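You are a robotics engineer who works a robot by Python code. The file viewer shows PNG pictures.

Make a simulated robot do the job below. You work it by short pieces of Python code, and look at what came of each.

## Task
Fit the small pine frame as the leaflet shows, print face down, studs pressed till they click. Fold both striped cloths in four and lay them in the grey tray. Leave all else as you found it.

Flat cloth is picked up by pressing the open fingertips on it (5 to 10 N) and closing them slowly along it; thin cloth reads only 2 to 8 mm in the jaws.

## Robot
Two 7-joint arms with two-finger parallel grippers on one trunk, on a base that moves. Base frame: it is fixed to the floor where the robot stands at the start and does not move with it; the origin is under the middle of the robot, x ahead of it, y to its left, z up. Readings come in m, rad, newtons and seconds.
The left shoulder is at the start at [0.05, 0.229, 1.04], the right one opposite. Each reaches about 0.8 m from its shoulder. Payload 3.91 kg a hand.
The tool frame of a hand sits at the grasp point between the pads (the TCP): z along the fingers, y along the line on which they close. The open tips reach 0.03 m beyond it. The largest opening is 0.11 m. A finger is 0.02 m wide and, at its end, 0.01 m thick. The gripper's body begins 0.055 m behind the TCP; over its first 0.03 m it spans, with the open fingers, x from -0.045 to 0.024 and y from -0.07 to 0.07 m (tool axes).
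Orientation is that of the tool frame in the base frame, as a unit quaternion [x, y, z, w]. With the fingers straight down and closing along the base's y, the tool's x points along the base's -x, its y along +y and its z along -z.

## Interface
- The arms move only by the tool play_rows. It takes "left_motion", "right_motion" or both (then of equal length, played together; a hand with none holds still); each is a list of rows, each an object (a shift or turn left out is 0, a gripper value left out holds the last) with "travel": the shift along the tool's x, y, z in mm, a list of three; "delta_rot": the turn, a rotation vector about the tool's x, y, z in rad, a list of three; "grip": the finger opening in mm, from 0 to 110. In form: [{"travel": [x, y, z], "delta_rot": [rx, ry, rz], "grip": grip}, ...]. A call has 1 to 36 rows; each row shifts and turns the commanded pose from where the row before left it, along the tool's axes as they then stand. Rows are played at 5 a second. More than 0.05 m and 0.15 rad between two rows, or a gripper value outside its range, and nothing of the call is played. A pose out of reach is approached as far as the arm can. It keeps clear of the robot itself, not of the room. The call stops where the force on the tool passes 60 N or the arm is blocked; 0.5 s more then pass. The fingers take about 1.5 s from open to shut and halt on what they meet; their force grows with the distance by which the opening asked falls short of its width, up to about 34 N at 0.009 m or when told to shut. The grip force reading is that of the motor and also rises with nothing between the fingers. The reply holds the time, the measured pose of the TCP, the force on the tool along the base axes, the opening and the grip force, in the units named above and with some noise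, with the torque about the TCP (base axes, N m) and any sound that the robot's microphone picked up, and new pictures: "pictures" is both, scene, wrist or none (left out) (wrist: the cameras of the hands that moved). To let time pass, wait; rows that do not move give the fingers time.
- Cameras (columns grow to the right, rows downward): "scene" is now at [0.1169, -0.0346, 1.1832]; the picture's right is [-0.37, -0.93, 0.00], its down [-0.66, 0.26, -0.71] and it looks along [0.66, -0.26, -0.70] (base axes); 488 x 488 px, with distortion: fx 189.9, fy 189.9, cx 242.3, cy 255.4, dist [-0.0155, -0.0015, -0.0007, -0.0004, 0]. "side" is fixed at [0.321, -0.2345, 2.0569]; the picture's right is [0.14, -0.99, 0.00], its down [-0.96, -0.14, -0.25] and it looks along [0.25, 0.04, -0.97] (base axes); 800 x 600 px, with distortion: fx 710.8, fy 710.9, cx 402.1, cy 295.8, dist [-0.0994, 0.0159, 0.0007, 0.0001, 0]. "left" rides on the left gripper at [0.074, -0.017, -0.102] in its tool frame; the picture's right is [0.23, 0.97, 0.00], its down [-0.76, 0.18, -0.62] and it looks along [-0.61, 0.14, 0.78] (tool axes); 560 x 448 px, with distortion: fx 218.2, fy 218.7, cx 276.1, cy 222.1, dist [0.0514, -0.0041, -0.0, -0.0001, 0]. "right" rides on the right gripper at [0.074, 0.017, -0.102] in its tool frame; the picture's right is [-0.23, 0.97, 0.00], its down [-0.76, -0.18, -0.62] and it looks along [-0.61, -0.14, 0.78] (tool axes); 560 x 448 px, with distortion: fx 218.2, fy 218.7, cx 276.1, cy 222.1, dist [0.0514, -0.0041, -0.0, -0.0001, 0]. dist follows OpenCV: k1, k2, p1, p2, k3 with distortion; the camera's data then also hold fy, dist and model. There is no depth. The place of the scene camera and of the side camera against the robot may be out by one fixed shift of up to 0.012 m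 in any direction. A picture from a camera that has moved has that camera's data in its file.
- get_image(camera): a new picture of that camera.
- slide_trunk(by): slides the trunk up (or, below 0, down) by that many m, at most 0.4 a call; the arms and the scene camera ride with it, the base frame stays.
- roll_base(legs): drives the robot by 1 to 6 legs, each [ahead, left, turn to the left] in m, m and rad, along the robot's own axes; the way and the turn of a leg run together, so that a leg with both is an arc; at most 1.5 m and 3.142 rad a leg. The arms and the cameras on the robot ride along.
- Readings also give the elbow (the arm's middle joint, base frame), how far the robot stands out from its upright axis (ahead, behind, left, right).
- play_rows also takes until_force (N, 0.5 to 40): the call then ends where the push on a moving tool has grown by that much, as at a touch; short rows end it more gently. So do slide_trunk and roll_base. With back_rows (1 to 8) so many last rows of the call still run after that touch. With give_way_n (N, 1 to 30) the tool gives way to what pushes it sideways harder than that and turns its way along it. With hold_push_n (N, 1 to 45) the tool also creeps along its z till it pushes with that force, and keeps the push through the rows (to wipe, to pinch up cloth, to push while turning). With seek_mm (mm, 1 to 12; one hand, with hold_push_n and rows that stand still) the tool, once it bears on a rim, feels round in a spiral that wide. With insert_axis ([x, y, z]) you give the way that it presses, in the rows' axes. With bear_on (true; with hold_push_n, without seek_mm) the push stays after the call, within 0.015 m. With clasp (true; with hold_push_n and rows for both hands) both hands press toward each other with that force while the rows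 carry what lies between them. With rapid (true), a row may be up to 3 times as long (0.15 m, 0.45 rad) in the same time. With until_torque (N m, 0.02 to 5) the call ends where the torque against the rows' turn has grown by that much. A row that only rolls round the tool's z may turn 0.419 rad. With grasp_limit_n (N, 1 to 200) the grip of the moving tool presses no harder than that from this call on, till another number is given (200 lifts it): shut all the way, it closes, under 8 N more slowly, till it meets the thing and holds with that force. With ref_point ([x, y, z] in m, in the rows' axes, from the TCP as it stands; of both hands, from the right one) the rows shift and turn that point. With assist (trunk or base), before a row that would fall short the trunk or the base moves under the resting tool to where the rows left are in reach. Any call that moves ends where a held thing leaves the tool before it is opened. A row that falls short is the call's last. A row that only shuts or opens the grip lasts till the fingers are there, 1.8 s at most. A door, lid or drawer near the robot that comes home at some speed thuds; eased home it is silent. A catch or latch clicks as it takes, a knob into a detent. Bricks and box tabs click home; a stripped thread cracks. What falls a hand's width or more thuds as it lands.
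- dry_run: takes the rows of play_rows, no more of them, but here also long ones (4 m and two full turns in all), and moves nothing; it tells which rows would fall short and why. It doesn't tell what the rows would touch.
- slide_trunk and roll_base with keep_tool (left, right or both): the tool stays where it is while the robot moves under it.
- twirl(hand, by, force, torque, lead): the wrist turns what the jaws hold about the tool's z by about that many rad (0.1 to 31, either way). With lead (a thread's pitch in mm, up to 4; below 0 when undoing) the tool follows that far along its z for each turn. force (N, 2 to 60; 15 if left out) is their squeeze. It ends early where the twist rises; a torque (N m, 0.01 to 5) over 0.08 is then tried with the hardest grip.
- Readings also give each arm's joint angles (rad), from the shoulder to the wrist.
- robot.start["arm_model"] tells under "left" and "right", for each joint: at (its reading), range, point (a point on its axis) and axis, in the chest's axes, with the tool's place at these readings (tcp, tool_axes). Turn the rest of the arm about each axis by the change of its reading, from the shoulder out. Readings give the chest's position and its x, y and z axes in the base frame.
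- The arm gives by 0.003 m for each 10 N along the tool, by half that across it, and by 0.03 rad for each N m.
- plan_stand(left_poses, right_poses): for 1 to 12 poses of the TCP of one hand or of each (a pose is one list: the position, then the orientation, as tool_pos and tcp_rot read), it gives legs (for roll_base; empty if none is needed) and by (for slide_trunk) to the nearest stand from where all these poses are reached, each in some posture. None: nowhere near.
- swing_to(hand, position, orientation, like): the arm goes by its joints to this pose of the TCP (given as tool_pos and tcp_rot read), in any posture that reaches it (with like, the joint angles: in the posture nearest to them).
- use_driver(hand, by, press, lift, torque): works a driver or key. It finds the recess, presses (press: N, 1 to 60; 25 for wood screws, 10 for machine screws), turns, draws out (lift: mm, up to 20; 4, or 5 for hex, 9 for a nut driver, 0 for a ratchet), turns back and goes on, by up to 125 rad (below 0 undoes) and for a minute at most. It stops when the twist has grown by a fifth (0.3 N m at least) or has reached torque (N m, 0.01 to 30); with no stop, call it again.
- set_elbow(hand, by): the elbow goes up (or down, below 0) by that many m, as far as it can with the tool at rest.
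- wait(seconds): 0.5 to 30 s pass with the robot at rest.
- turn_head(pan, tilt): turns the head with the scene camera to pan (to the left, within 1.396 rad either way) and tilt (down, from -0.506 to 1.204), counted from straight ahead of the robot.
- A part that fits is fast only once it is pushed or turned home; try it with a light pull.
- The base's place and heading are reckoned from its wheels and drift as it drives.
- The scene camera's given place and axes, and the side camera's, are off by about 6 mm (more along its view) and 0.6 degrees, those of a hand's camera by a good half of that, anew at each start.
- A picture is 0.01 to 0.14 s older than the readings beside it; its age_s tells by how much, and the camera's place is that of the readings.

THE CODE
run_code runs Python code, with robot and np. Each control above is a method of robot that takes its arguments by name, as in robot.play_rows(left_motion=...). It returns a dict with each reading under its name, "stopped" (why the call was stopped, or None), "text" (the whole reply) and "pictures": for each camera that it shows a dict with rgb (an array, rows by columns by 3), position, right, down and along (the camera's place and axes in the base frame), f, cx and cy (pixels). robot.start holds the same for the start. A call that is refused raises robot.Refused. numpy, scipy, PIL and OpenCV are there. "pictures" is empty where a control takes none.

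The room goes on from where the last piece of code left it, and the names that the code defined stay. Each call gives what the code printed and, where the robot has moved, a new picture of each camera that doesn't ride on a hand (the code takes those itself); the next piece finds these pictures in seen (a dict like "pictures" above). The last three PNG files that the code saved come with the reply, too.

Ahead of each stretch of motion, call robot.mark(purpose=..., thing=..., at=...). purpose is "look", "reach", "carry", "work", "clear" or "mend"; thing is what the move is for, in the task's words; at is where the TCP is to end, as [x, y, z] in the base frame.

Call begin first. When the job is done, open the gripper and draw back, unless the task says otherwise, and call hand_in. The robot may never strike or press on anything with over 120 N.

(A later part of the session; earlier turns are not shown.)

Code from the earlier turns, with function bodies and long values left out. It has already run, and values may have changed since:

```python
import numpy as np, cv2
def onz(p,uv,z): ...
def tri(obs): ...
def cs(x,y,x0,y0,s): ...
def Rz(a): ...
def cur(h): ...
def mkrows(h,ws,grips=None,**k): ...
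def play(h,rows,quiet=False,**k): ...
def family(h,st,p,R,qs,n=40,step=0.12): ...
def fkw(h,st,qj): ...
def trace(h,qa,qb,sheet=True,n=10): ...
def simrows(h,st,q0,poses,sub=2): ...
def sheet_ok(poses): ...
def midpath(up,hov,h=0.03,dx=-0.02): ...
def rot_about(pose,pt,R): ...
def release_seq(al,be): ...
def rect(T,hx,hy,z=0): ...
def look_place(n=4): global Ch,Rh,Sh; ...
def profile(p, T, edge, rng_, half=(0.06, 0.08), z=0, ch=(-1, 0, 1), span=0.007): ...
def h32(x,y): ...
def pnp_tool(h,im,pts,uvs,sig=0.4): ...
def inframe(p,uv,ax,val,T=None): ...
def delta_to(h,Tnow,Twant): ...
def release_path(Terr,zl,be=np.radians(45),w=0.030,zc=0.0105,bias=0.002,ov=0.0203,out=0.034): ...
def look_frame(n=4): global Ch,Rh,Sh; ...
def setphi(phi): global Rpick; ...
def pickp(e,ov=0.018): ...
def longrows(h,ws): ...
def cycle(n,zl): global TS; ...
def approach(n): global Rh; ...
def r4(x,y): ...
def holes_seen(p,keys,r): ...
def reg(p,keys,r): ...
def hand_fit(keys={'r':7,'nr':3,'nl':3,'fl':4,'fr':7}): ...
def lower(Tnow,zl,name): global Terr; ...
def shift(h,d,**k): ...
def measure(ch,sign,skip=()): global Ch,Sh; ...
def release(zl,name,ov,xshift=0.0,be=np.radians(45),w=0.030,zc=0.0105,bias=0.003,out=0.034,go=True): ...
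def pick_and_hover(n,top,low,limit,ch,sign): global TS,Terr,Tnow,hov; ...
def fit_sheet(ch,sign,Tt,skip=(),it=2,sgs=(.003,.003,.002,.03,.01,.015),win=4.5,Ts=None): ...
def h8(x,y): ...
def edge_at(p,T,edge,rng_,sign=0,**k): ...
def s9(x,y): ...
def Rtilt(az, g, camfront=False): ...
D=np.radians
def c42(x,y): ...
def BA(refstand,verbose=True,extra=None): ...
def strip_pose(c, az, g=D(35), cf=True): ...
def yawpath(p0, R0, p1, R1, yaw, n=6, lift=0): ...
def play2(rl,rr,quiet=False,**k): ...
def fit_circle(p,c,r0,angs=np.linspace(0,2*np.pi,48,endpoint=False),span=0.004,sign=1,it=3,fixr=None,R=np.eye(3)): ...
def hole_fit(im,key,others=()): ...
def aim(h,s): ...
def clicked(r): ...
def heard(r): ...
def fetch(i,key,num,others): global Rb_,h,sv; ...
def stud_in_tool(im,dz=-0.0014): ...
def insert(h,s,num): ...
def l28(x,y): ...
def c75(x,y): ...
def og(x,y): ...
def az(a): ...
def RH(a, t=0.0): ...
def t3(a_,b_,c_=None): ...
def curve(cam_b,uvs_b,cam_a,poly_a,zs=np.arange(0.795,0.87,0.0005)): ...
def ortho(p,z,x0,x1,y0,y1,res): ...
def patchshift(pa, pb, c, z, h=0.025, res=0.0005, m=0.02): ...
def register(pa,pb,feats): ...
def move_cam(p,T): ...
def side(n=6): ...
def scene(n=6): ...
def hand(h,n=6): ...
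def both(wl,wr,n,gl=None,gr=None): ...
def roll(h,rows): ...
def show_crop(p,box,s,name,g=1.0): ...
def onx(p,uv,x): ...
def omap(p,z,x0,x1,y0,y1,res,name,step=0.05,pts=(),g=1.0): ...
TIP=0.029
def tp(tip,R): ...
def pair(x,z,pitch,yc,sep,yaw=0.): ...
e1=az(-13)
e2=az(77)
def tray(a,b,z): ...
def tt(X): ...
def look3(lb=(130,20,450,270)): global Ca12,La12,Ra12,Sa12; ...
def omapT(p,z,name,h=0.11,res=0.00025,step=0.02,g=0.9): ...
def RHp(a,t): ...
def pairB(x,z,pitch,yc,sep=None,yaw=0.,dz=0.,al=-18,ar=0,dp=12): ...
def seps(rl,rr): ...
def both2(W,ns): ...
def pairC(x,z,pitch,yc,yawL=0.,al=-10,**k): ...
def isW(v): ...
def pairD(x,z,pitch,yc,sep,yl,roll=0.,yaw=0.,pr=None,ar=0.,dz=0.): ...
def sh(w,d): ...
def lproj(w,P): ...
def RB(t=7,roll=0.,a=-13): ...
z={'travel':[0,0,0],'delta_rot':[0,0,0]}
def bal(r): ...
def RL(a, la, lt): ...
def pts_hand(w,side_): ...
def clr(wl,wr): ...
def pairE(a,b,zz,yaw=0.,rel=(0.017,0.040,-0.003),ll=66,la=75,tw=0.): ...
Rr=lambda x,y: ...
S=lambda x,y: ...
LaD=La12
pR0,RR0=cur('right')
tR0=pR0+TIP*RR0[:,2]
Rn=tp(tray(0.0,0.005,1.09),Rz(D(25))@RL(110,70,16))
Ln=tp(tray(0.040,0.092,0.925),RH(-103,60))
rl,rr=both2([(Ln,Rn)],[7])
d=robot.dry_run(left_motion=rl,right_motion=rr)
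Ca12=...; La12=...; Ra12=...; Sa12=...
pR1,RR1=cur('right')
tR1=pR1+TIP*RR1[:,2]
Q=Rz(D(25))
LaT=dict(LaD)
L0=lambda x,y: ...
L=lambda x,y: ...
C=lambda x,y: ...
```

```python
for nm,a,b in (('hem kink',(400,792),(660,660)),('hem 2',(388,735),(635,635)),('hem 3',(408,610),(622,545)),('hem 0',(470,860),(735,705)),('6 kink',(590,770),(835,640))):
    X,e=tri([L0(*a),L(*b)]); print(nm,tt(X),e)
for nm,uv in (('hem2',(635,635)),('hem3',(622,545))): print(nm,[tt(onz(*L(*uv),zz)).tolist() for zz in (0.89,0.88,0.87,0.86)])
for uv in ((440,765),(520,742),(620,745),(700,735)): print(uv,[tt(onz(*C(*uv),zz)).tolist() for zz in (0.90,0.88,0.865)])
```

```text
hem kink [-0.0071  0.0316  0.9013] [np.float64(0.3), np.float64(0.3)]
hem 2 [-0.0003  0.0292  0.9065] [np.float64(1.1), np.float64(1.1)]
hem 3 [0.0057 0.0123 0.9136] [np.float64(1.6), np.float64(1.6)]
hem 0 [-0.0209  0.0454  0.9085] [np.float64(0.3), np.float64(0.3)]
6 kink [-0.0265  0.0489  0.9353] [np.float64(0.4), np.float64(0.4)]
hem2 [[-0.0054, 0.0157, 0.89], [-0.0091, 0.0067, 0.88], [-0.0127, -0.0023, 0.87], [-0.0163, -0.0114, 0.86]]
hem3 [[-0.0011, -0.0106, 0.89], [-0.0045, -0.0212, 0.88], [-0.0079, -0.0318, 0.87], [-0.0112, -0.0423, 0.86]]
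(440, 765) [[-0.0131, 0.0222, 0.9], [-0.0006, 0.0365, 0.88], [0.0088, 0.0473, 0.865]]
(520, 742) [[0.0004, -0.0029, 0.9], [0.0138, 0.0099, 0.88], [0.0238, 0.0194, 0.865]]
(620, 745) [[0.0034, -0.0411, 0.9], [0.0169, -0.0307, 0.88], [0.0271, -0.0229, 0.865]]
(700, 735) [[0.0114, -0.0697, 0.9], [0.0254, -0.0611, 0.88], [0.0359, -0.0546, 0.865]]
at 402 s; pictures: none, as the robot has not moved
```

```python
RG=RH(-108,53); G1=tp(tray(0.034,-0.014,0.868),RG); G0=(G1[0]-0.055*RG[:,2],RG)
print(clr(G1,cur('right')), [tt(q_) for q_ in (G1[0]+RG@[0.074,-0.017,-0.102],G1[0]+RG@[-0.045,0,-0.055])])
rows=mkrows('left',[G0,G1],grips=[41,41],v=[0.12,0.06]); d=robot.dry_run(left_motion=rows); print(d['text'])
if 'every row' in d['text']:
    r=play('left',rows)
    La12=hand('left',6); Ca12=scene(10); Sa12=side(6)
    show_crop(Ca12,(70,210,220,340),7,'a.png',0.75); show_crop(La12,(170,40,430,270),4.4,'c.png',0.9)
```

```text
(np.float64(0.073), array([ 0.092,  0.001, -0.115]), array([-0.011,  0.014,  0.03 ])) [array([0.0562, 0.0444, 1.0059]), array([0.0422, 0.0798, 0.8826])]
every row is in reach
t 404.3 stopped: None
  left pos [0.5909 0.1367 0.8852] z [-0.25  -0.76  -0.599] F [0.6, 0.9, 0.2] T [-0.06, 0.03, -0.03] w 0.0407 gf 0.0 q [ 1.32  0.57 -1.48  1.43 -0.85  1.3  -1.46]
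  > left joints allow a turn about the tool's z of: [1.571, -5.061]
at 404 s; pictures: scene, side, a.png, c.png
```

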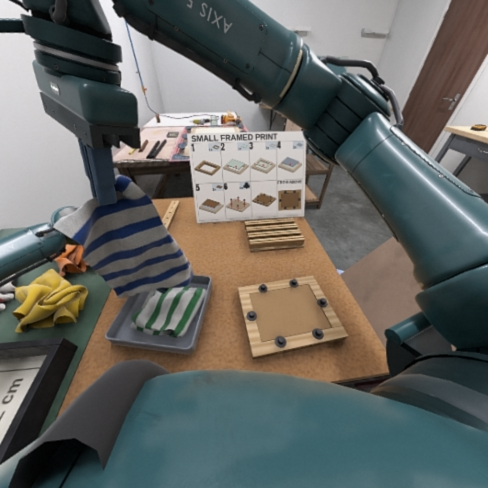

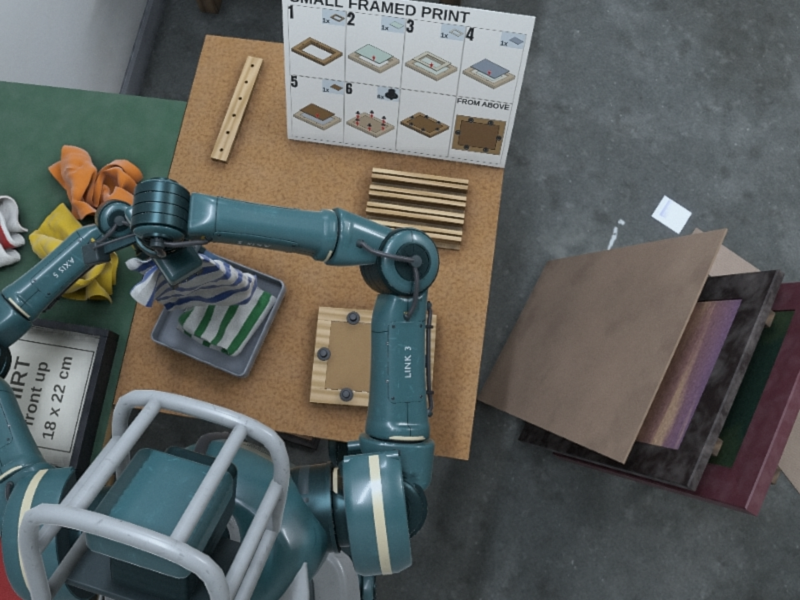

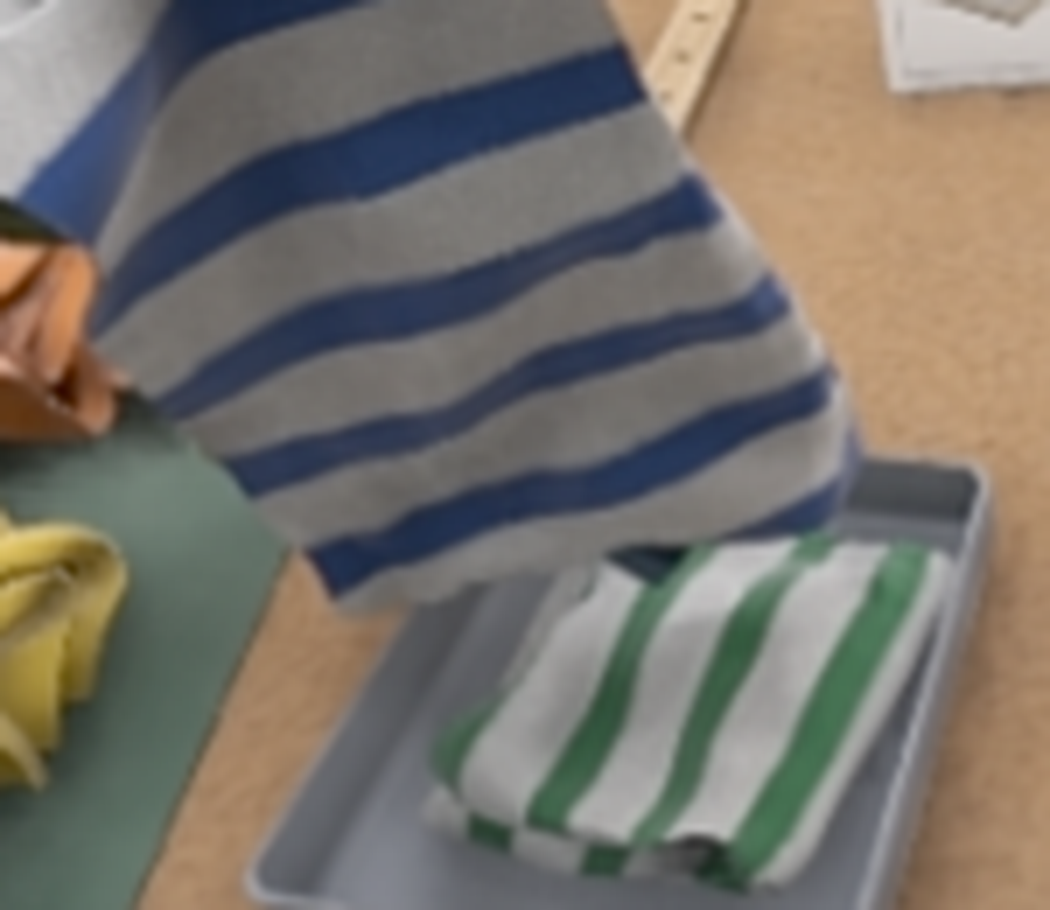

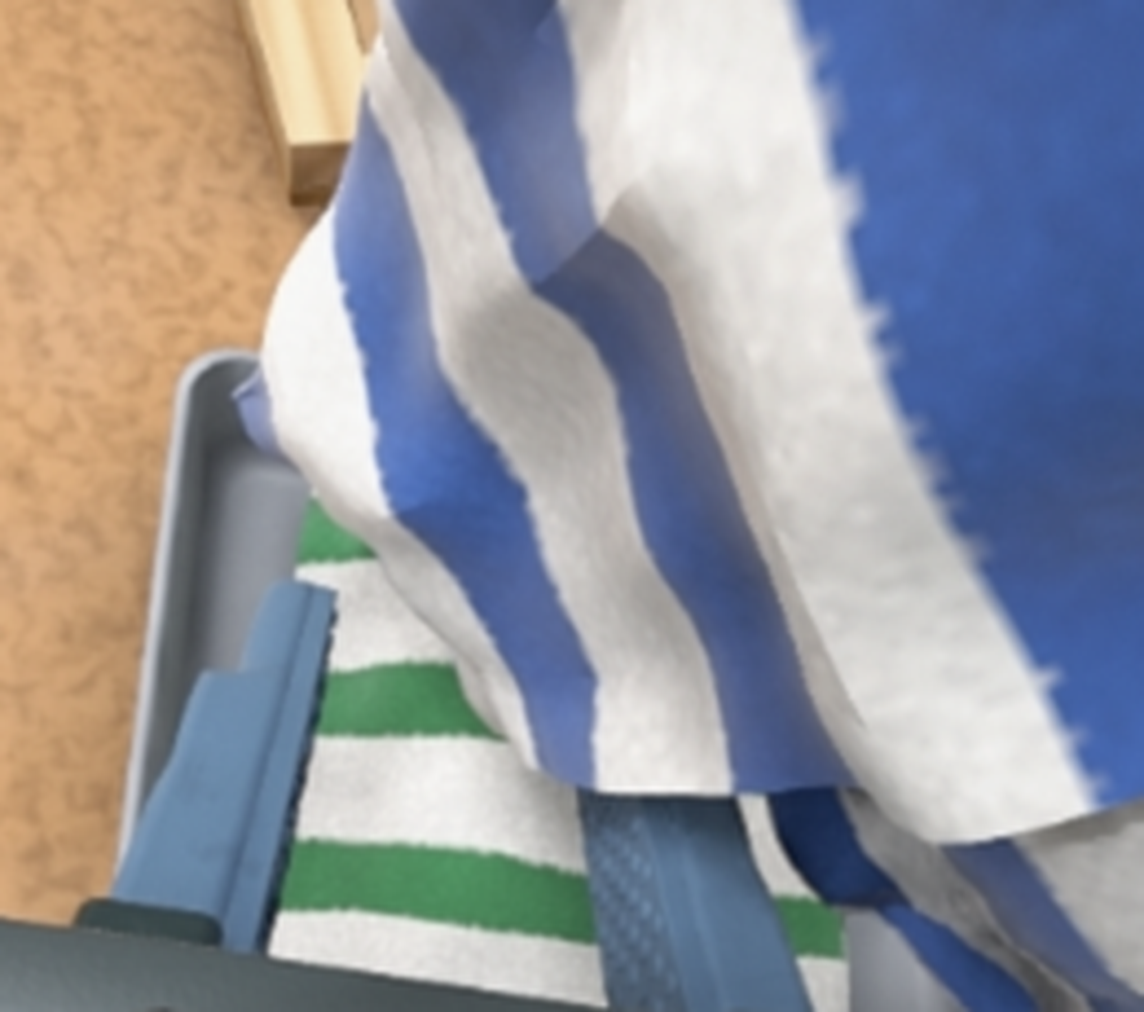

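```python
r=play('left',[dict(z,grip=0)])
La12=hand('left',6); Ca12=scene(8)
show_crop(La12,(170,40,430,270),4.4,'c.png',0.9)
```

```text
t 405.5 stopped: None
  left pos [0.5908 0.1368 0.8851] z [-0.25  -0.76  -0.599] F [0.7, 0.9, 0.1] T [-0.07, 0.04, -0.04] w 0.002 gf 33.6 q [ 1.32  0.57 -1.48  1.43 -0.85  1.3  -1.46]
  > left joints allow a turn about the tool's z of: [1.571, -5.061]
at 406 s; pictures: scene, side, c.png
```

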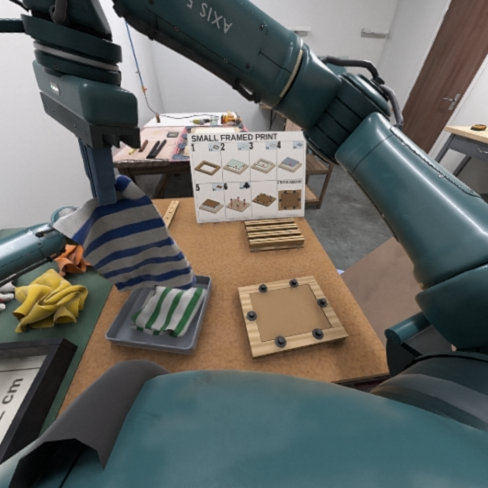

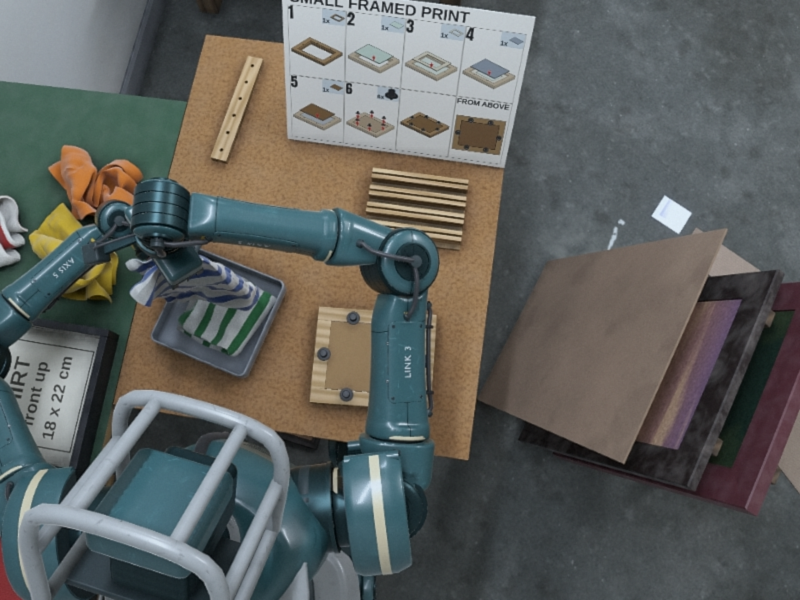

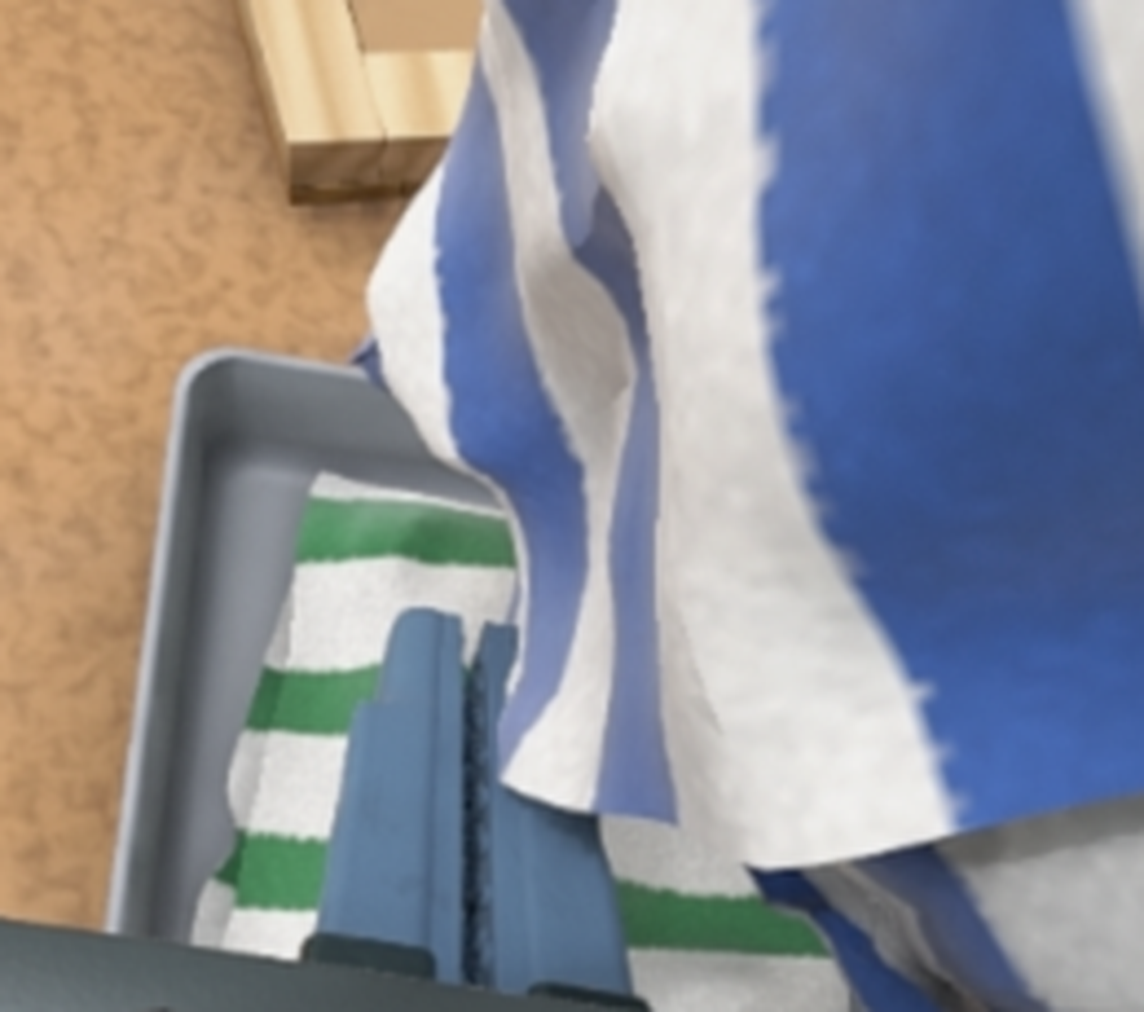

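```python
pL,RLc=cur('left')
def camat(p,R):
    c=dict(La12); M=R@RLc.T; c['position']=p+M@(np.array(La12['position'])-pL)
    for k in ('right','down','along'): c[k]=M@np.array(La12[k])
    return c
Cn=camat(np.array([0.6196,0.2408,0.9393]),RH(-103,59.8))
A_=lambda x,y:(Cn,cs(x,y,170,0,4.2)); B_=lambda x,y:(La12,cs(x,y,170,40,4.4))
for nm,a,b in (('4a',(723,416),(1097,805)),('5b',(640,485),(860,788)),('5a',(593,528),(735,792)),('6b',(530,577),(595,792)),('6a',(498,594),(540,768)),('7tip',(335,408),(232,397)),('kink5',(510,262),(532,288)),('hemkink',(660,660),(845,908))):
    X,e=tri([A_(*a),B_(*b)]); print(nm,tt(X),e,'tool',np.round((X-pL)@RLc,4))
```

```text
4a [0.0052 0.0269 0.9558] [np.float64(0.3), np.float64(0.3)] tool [ 0.0476  0.0321 -0.0544]
5b [0.0103 0.0213 0.9359] [np.float64(1.5), np.float64(1.5)] tool [ 0.0347  0.0264 -0.0384]
5a [0.0143 0.0179 0.9206] [np.float64(1.5), np.float64(1.5)] tool [ 0.0243  0.0222 -0.0267]
6b [0.0218 0.0125 0.898 ] [np.float64(1.3), np.float64(1.3)] tool [ 0.0091  0.0142 -0.0094]
6a [0.0257 0.0055 0.8833] [np.float64(1.8), np.float64(1.8)] tool [0.0012 0.0096 0.0047]
7tip [ 0.0744 -0.0582  0.8673] [np.float64(1.4), np.float64(1.4)] tool [ 0.0238 -0.0447  0.0615]
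kink5 [ 0.0407 -0.0201  0.9403] [np.float64(0.9), np.float64(0.9)] tool [ 0.0613 -0.0076 -0.0102]
hemkink [-0.0114  0.0247  0.8958] [np.float64(2.0), np.float64(2.0)] tool [ 0.0017  0.0483 -0.0155]
at 406 s; pictures: none, as the robot has not moved
```

```python
La12=hand('left',12); show_crop(La12,(245,160,335,260),11,'c.png',0.8)
Ca12=scene(12); show_crop(Ca12,(120,260,200,310),13,'a.png',0.6)
```

```text
at 406 s; pictures: c.png, a.png
```

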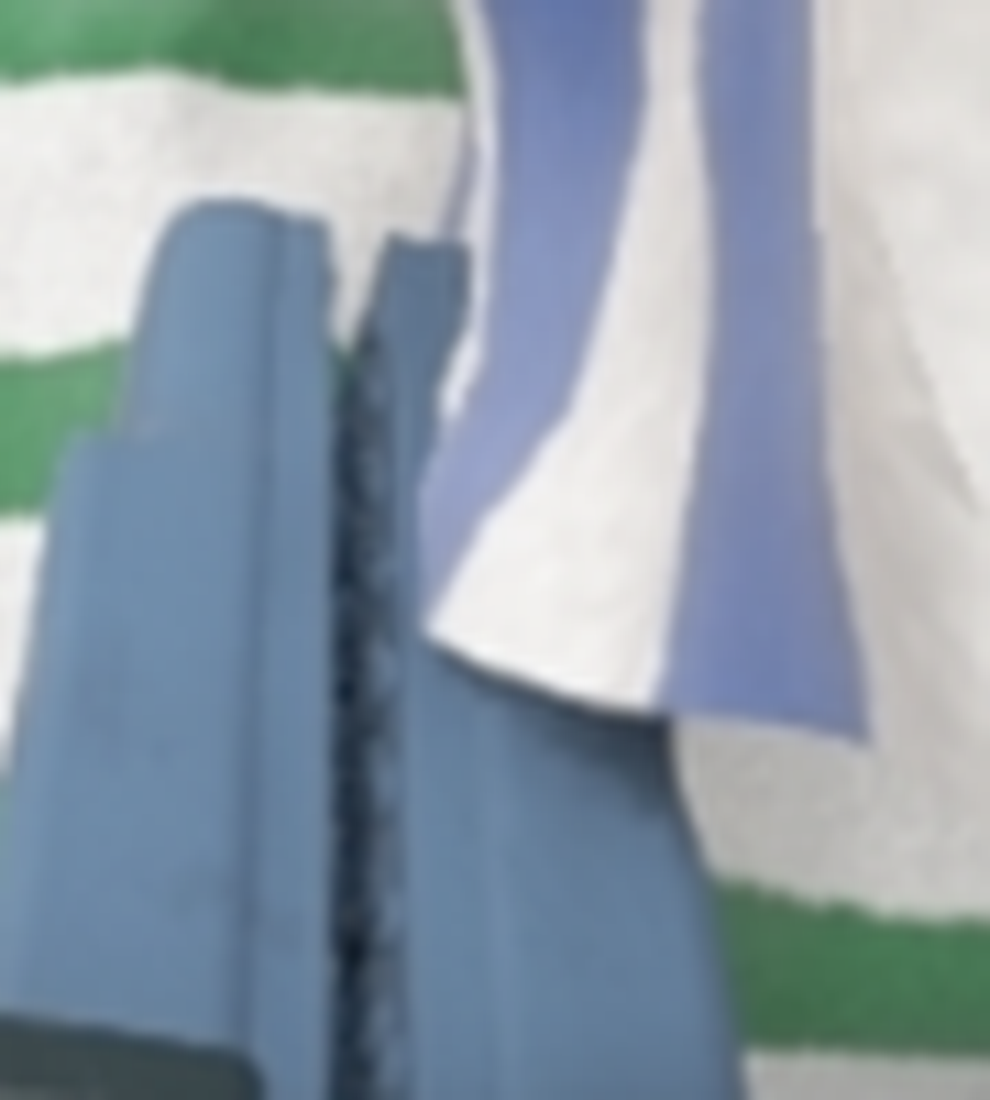

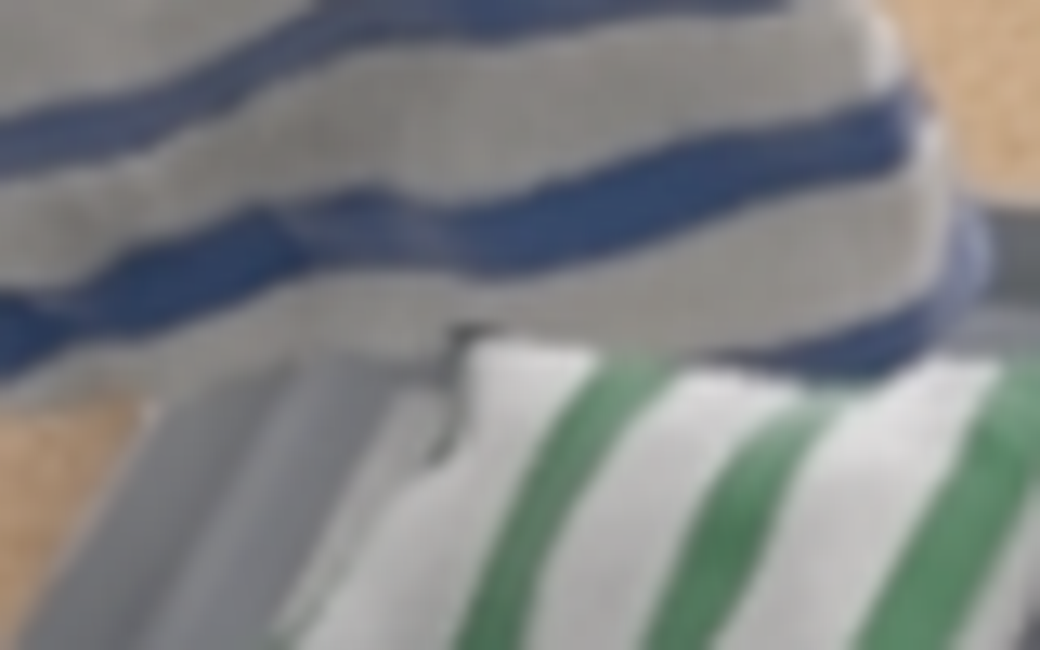

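```python
RG=RH(-107,54)
ws=[tp(tray(0.037,0.036,0.903),RG),tp(tray(0.024,0.047,0.955),RG),tp(tray(0.019,0.001,0.923),RG),tp(tray(0.032,-0.010,0.890),RG)]
print([clr(w,cur('right'))[0] for w in ws])
rows=mkrows('left',ws,grips=[36,46,46,44],v=[0.08,0.1,0.07,0.05]); d=robot.dry_run(left_motion=rows); print(len(rows),d['text'])
if 'every row' in d['text']:
    r=play('left',rows)
    La12=hand('left',6); Ca12=scene(10); Ra12=hand('right',4)
    show_crop(Ca12,(70,210,220,340),7,'a.png',0.75); show_crop(La12,(170,40,430,270),4.4,'c.png',0.9)
```

```text
[np.float64(0.084), np.float64(0.077), np.float64(0.041), np.float64(0.06)]
15 every row is in reach
t 409.6 stopped: None
  left pos [0.5904 0.1417 0.9076] z [-0.238 -0.77  -0.592] F [0.8, 0.7, 0.1] T [-0.07, 0.05, -0.05] w 0.0455 gf 0.0 q [ 1.36  0.6  -1.48  1.46 -0.81  1.31 -1.44]
  > left joints allow a turn about the tool's z of: [1.745, -5.061]
at 410 s; pictures: scene, side, a.png, c.png
```

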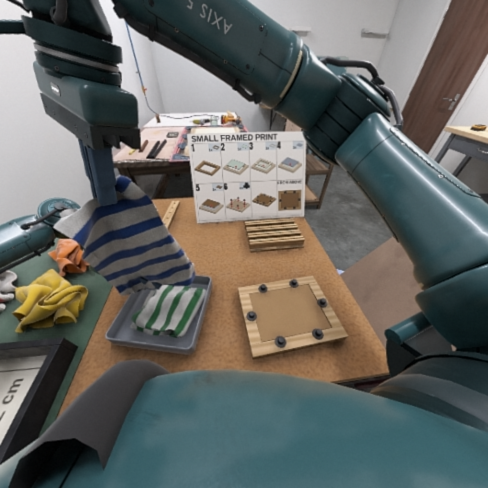

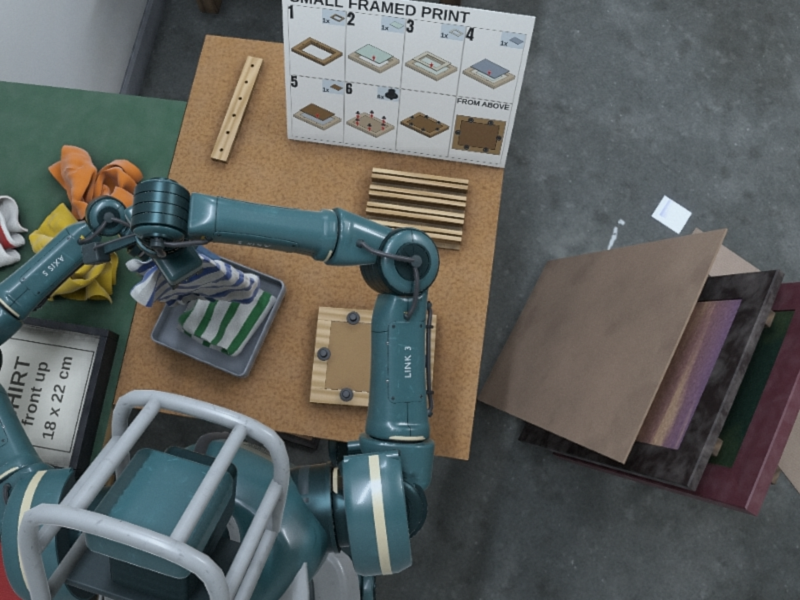

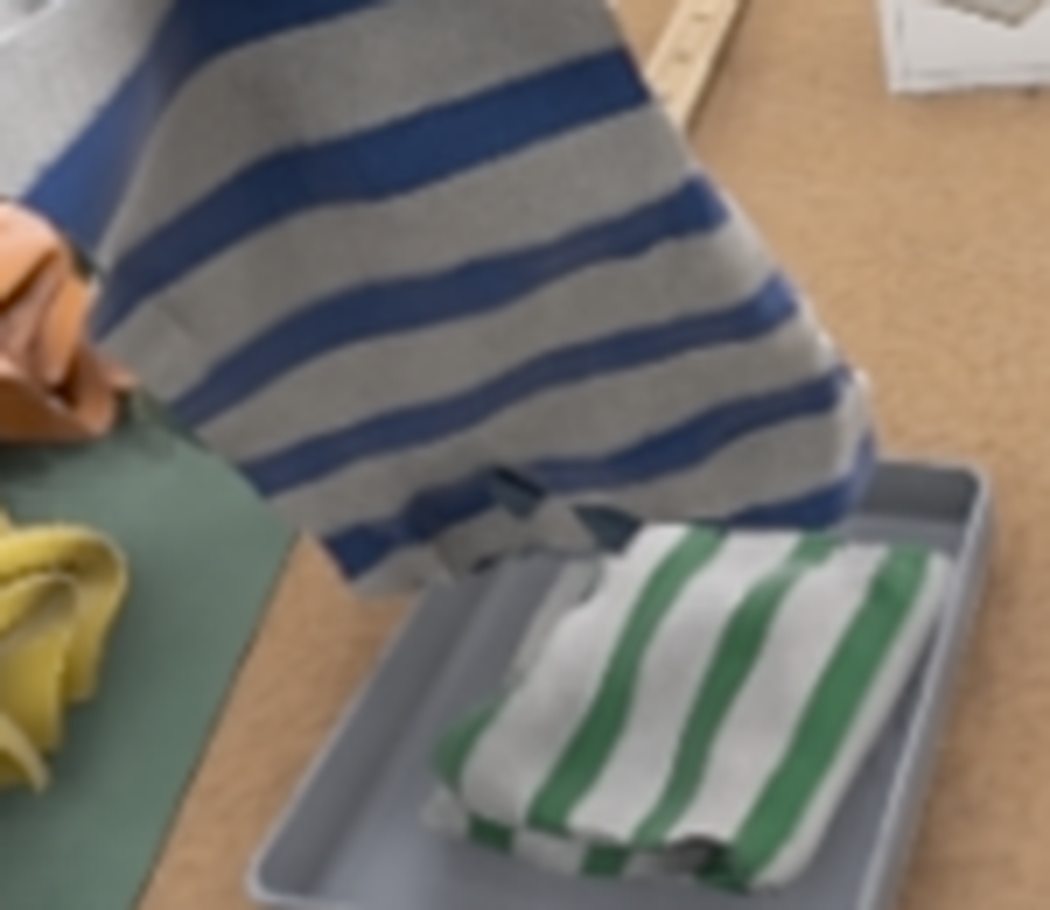

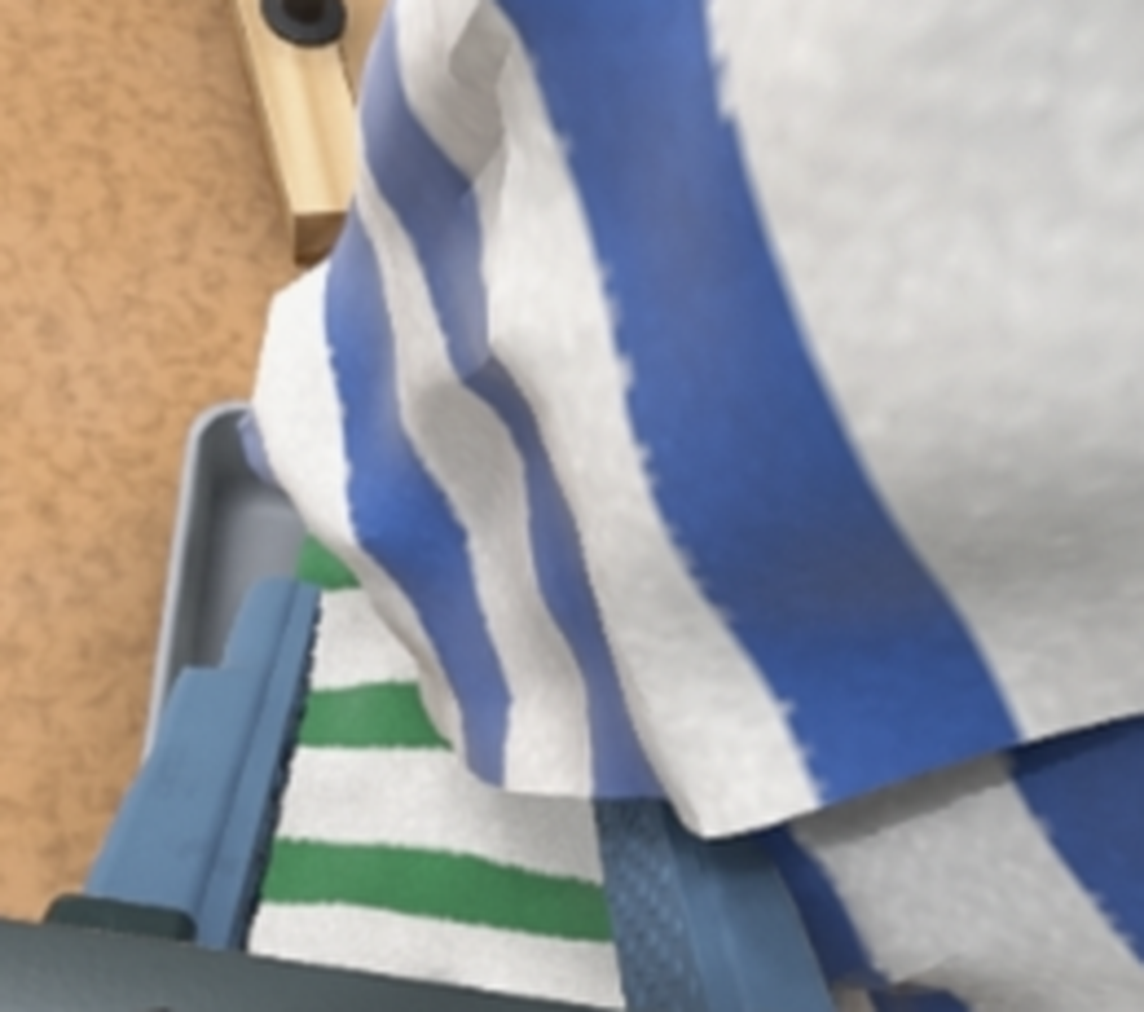

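```python
r=play('left',[dict(z,grip=0)])
La12=hand('left',8); Ca12=scene(10)
show_crop(Ca12,(70,210,220,340),7,'a.png',0.7); show_crop(La12,(170,40,430,270),4.4,'c.png',0.9)
```

```text
t 411.0 stopped: None
  left pos [0.5902 0.1419 0.9076] z [-0.24  -0.77  -0.592] F [0.7, 0.6, 0.2] T [-0.05, 0.05, -0.06] w 0.002 gf 34.3 q [ 1.36  0.6  -1.48  1.46 -0.81  1.31 -1.44]
  > left joints allow a turn about the tool's z of: [1.745, -5.061]
at 412 s; pictures: scene, side, a.png, c.png
```

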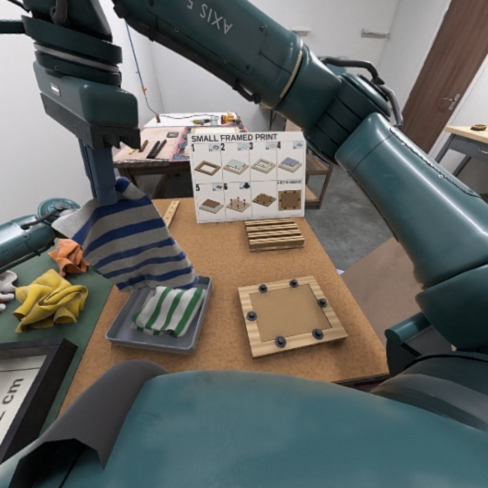

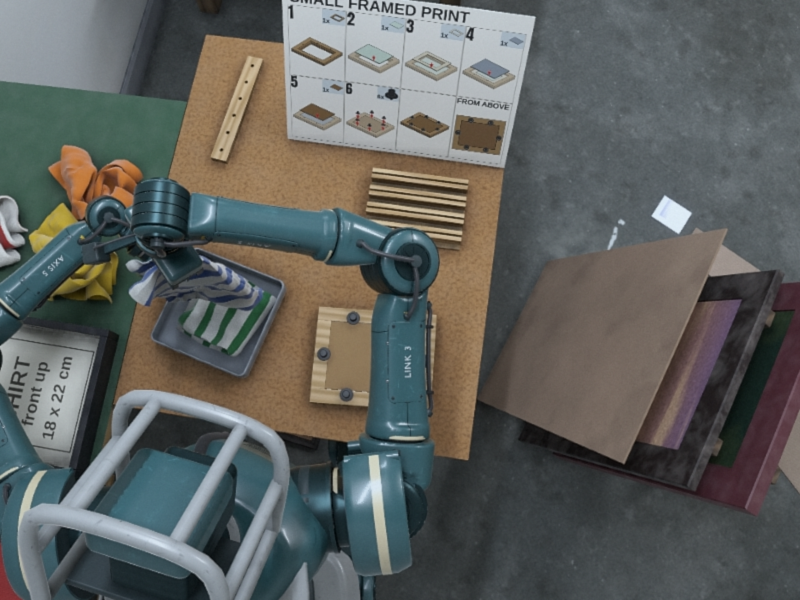

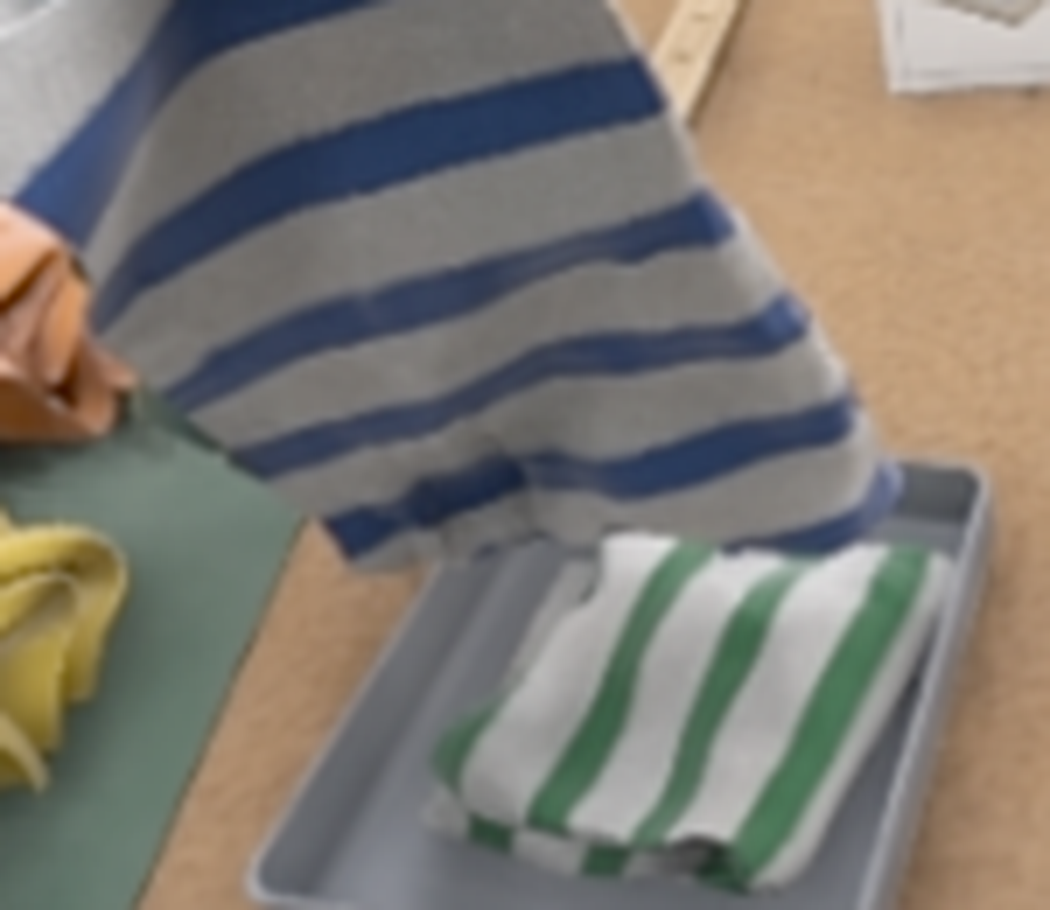

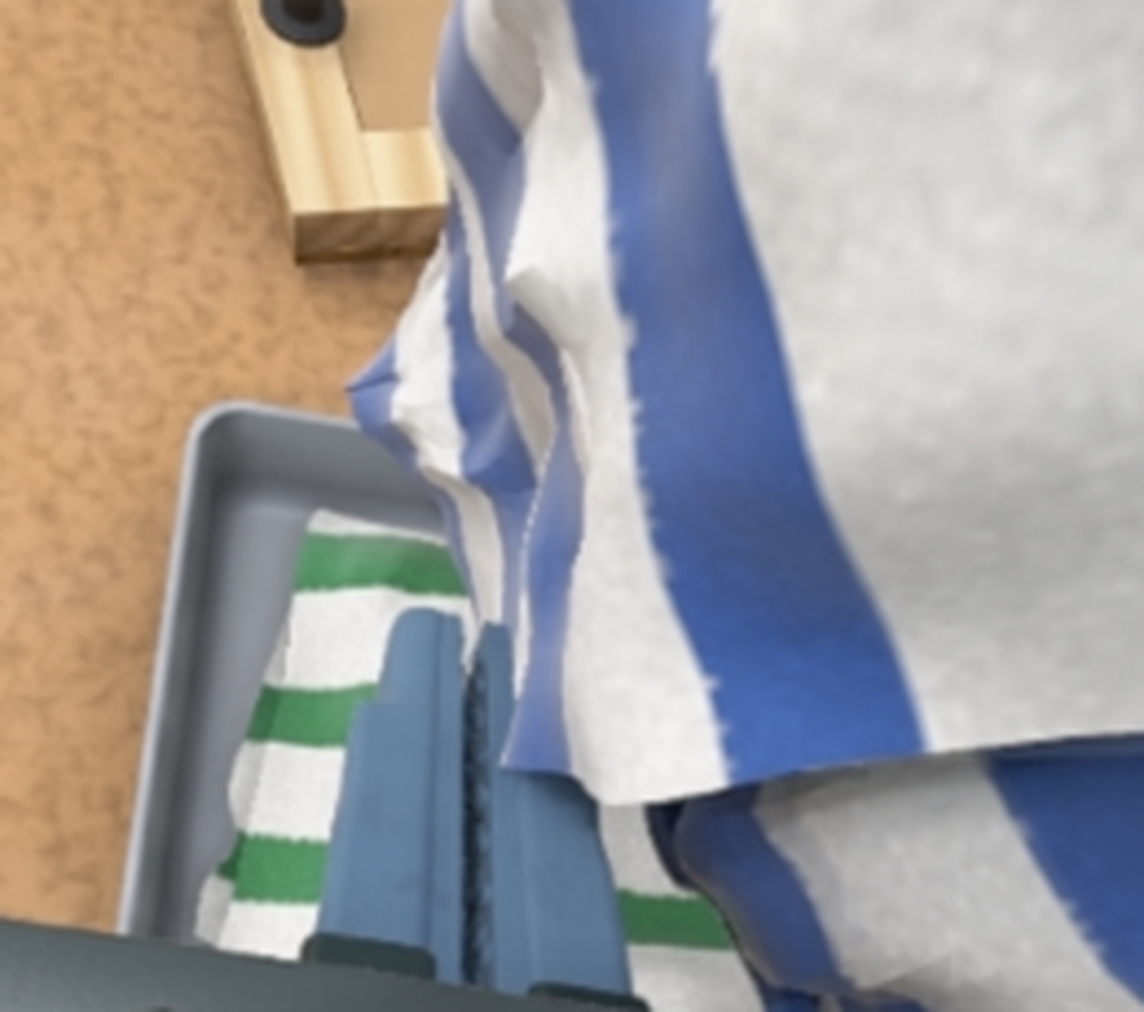

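```python
def pairF(T,a,rel,ll,yl=-103,tw=0.,la=None):
    la=75+(a-88)*20/47 if la is None else la
    t=tray(*T); return tp(t+rel[0]*e1+rel[1]*e2+np.array([0,0,rel[2]]),RH(yl,ll)@Rz(D(tw))),tp(t,RL(a,la,16))
W=[pairF((0.020,-0.002,1.09),115,(0.028,0.008,-0.186),58,-105),pairF((0.040,-0.010,1.09),95,(0.022,0.030,-0.170),63)]
print([clr(*w)[0] for w in W])
rl,rr=both2(W,[4,4]); d=robot.dry_run(left_motion=rl,right_motion=rr); print(d['text'])
if 'every row' in d['text']:
    r=play2(rl,rr)
    La12=hand('left',6); Ca12=scene(10); Sa12=side(8); Ra12=hand('right',6)
    show_crop(Ca12,(60,150,240,350),5.5,'a.png',0.75); show_crop(Ra12,(160,60,440,280),4.2,'b.png',1.0); show_crop(La12,(170,20,450,270),4.2,'c.png',0.9)
```

```text
[np.float64(0.07), np.float64(0.092)]
every row is in reach
t 413.9 stopped: None
  left pos [0.624  0.1674 0.9333] z [-0.199 -0.87  -0.452] F [0.7, 0.9, -0.1] T [-0.09, 0.03, -0.09] w 0.002 gf 33.9 q [ 1.32  0.58 -1.39  1.27 -0.68  1.4  -1.51]
  right pos [0.5892 0.1098 1.1175] z [ 0.059  0.27  -0.961] F [-0.4, 0.8, 0.1] T [-0.1, -0.05, 0.03] w 0.0029 gf 34.2 q [ 1.84  0.29 -1.24  1.58 -1.37  1.7  -0.03]
  > left joints allow a turn about the tool's z of: [1.571, -5.061]
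  > right joints allow a turn about the tool's z of: [3.142, -2.967]
  elbows [0.379, 0.4341, 1.0299] [0.5819, -0.2169, 1.1798] chest z 1.093
at 415 s; pictures: scene, side, a.png, b.png, c.png
```

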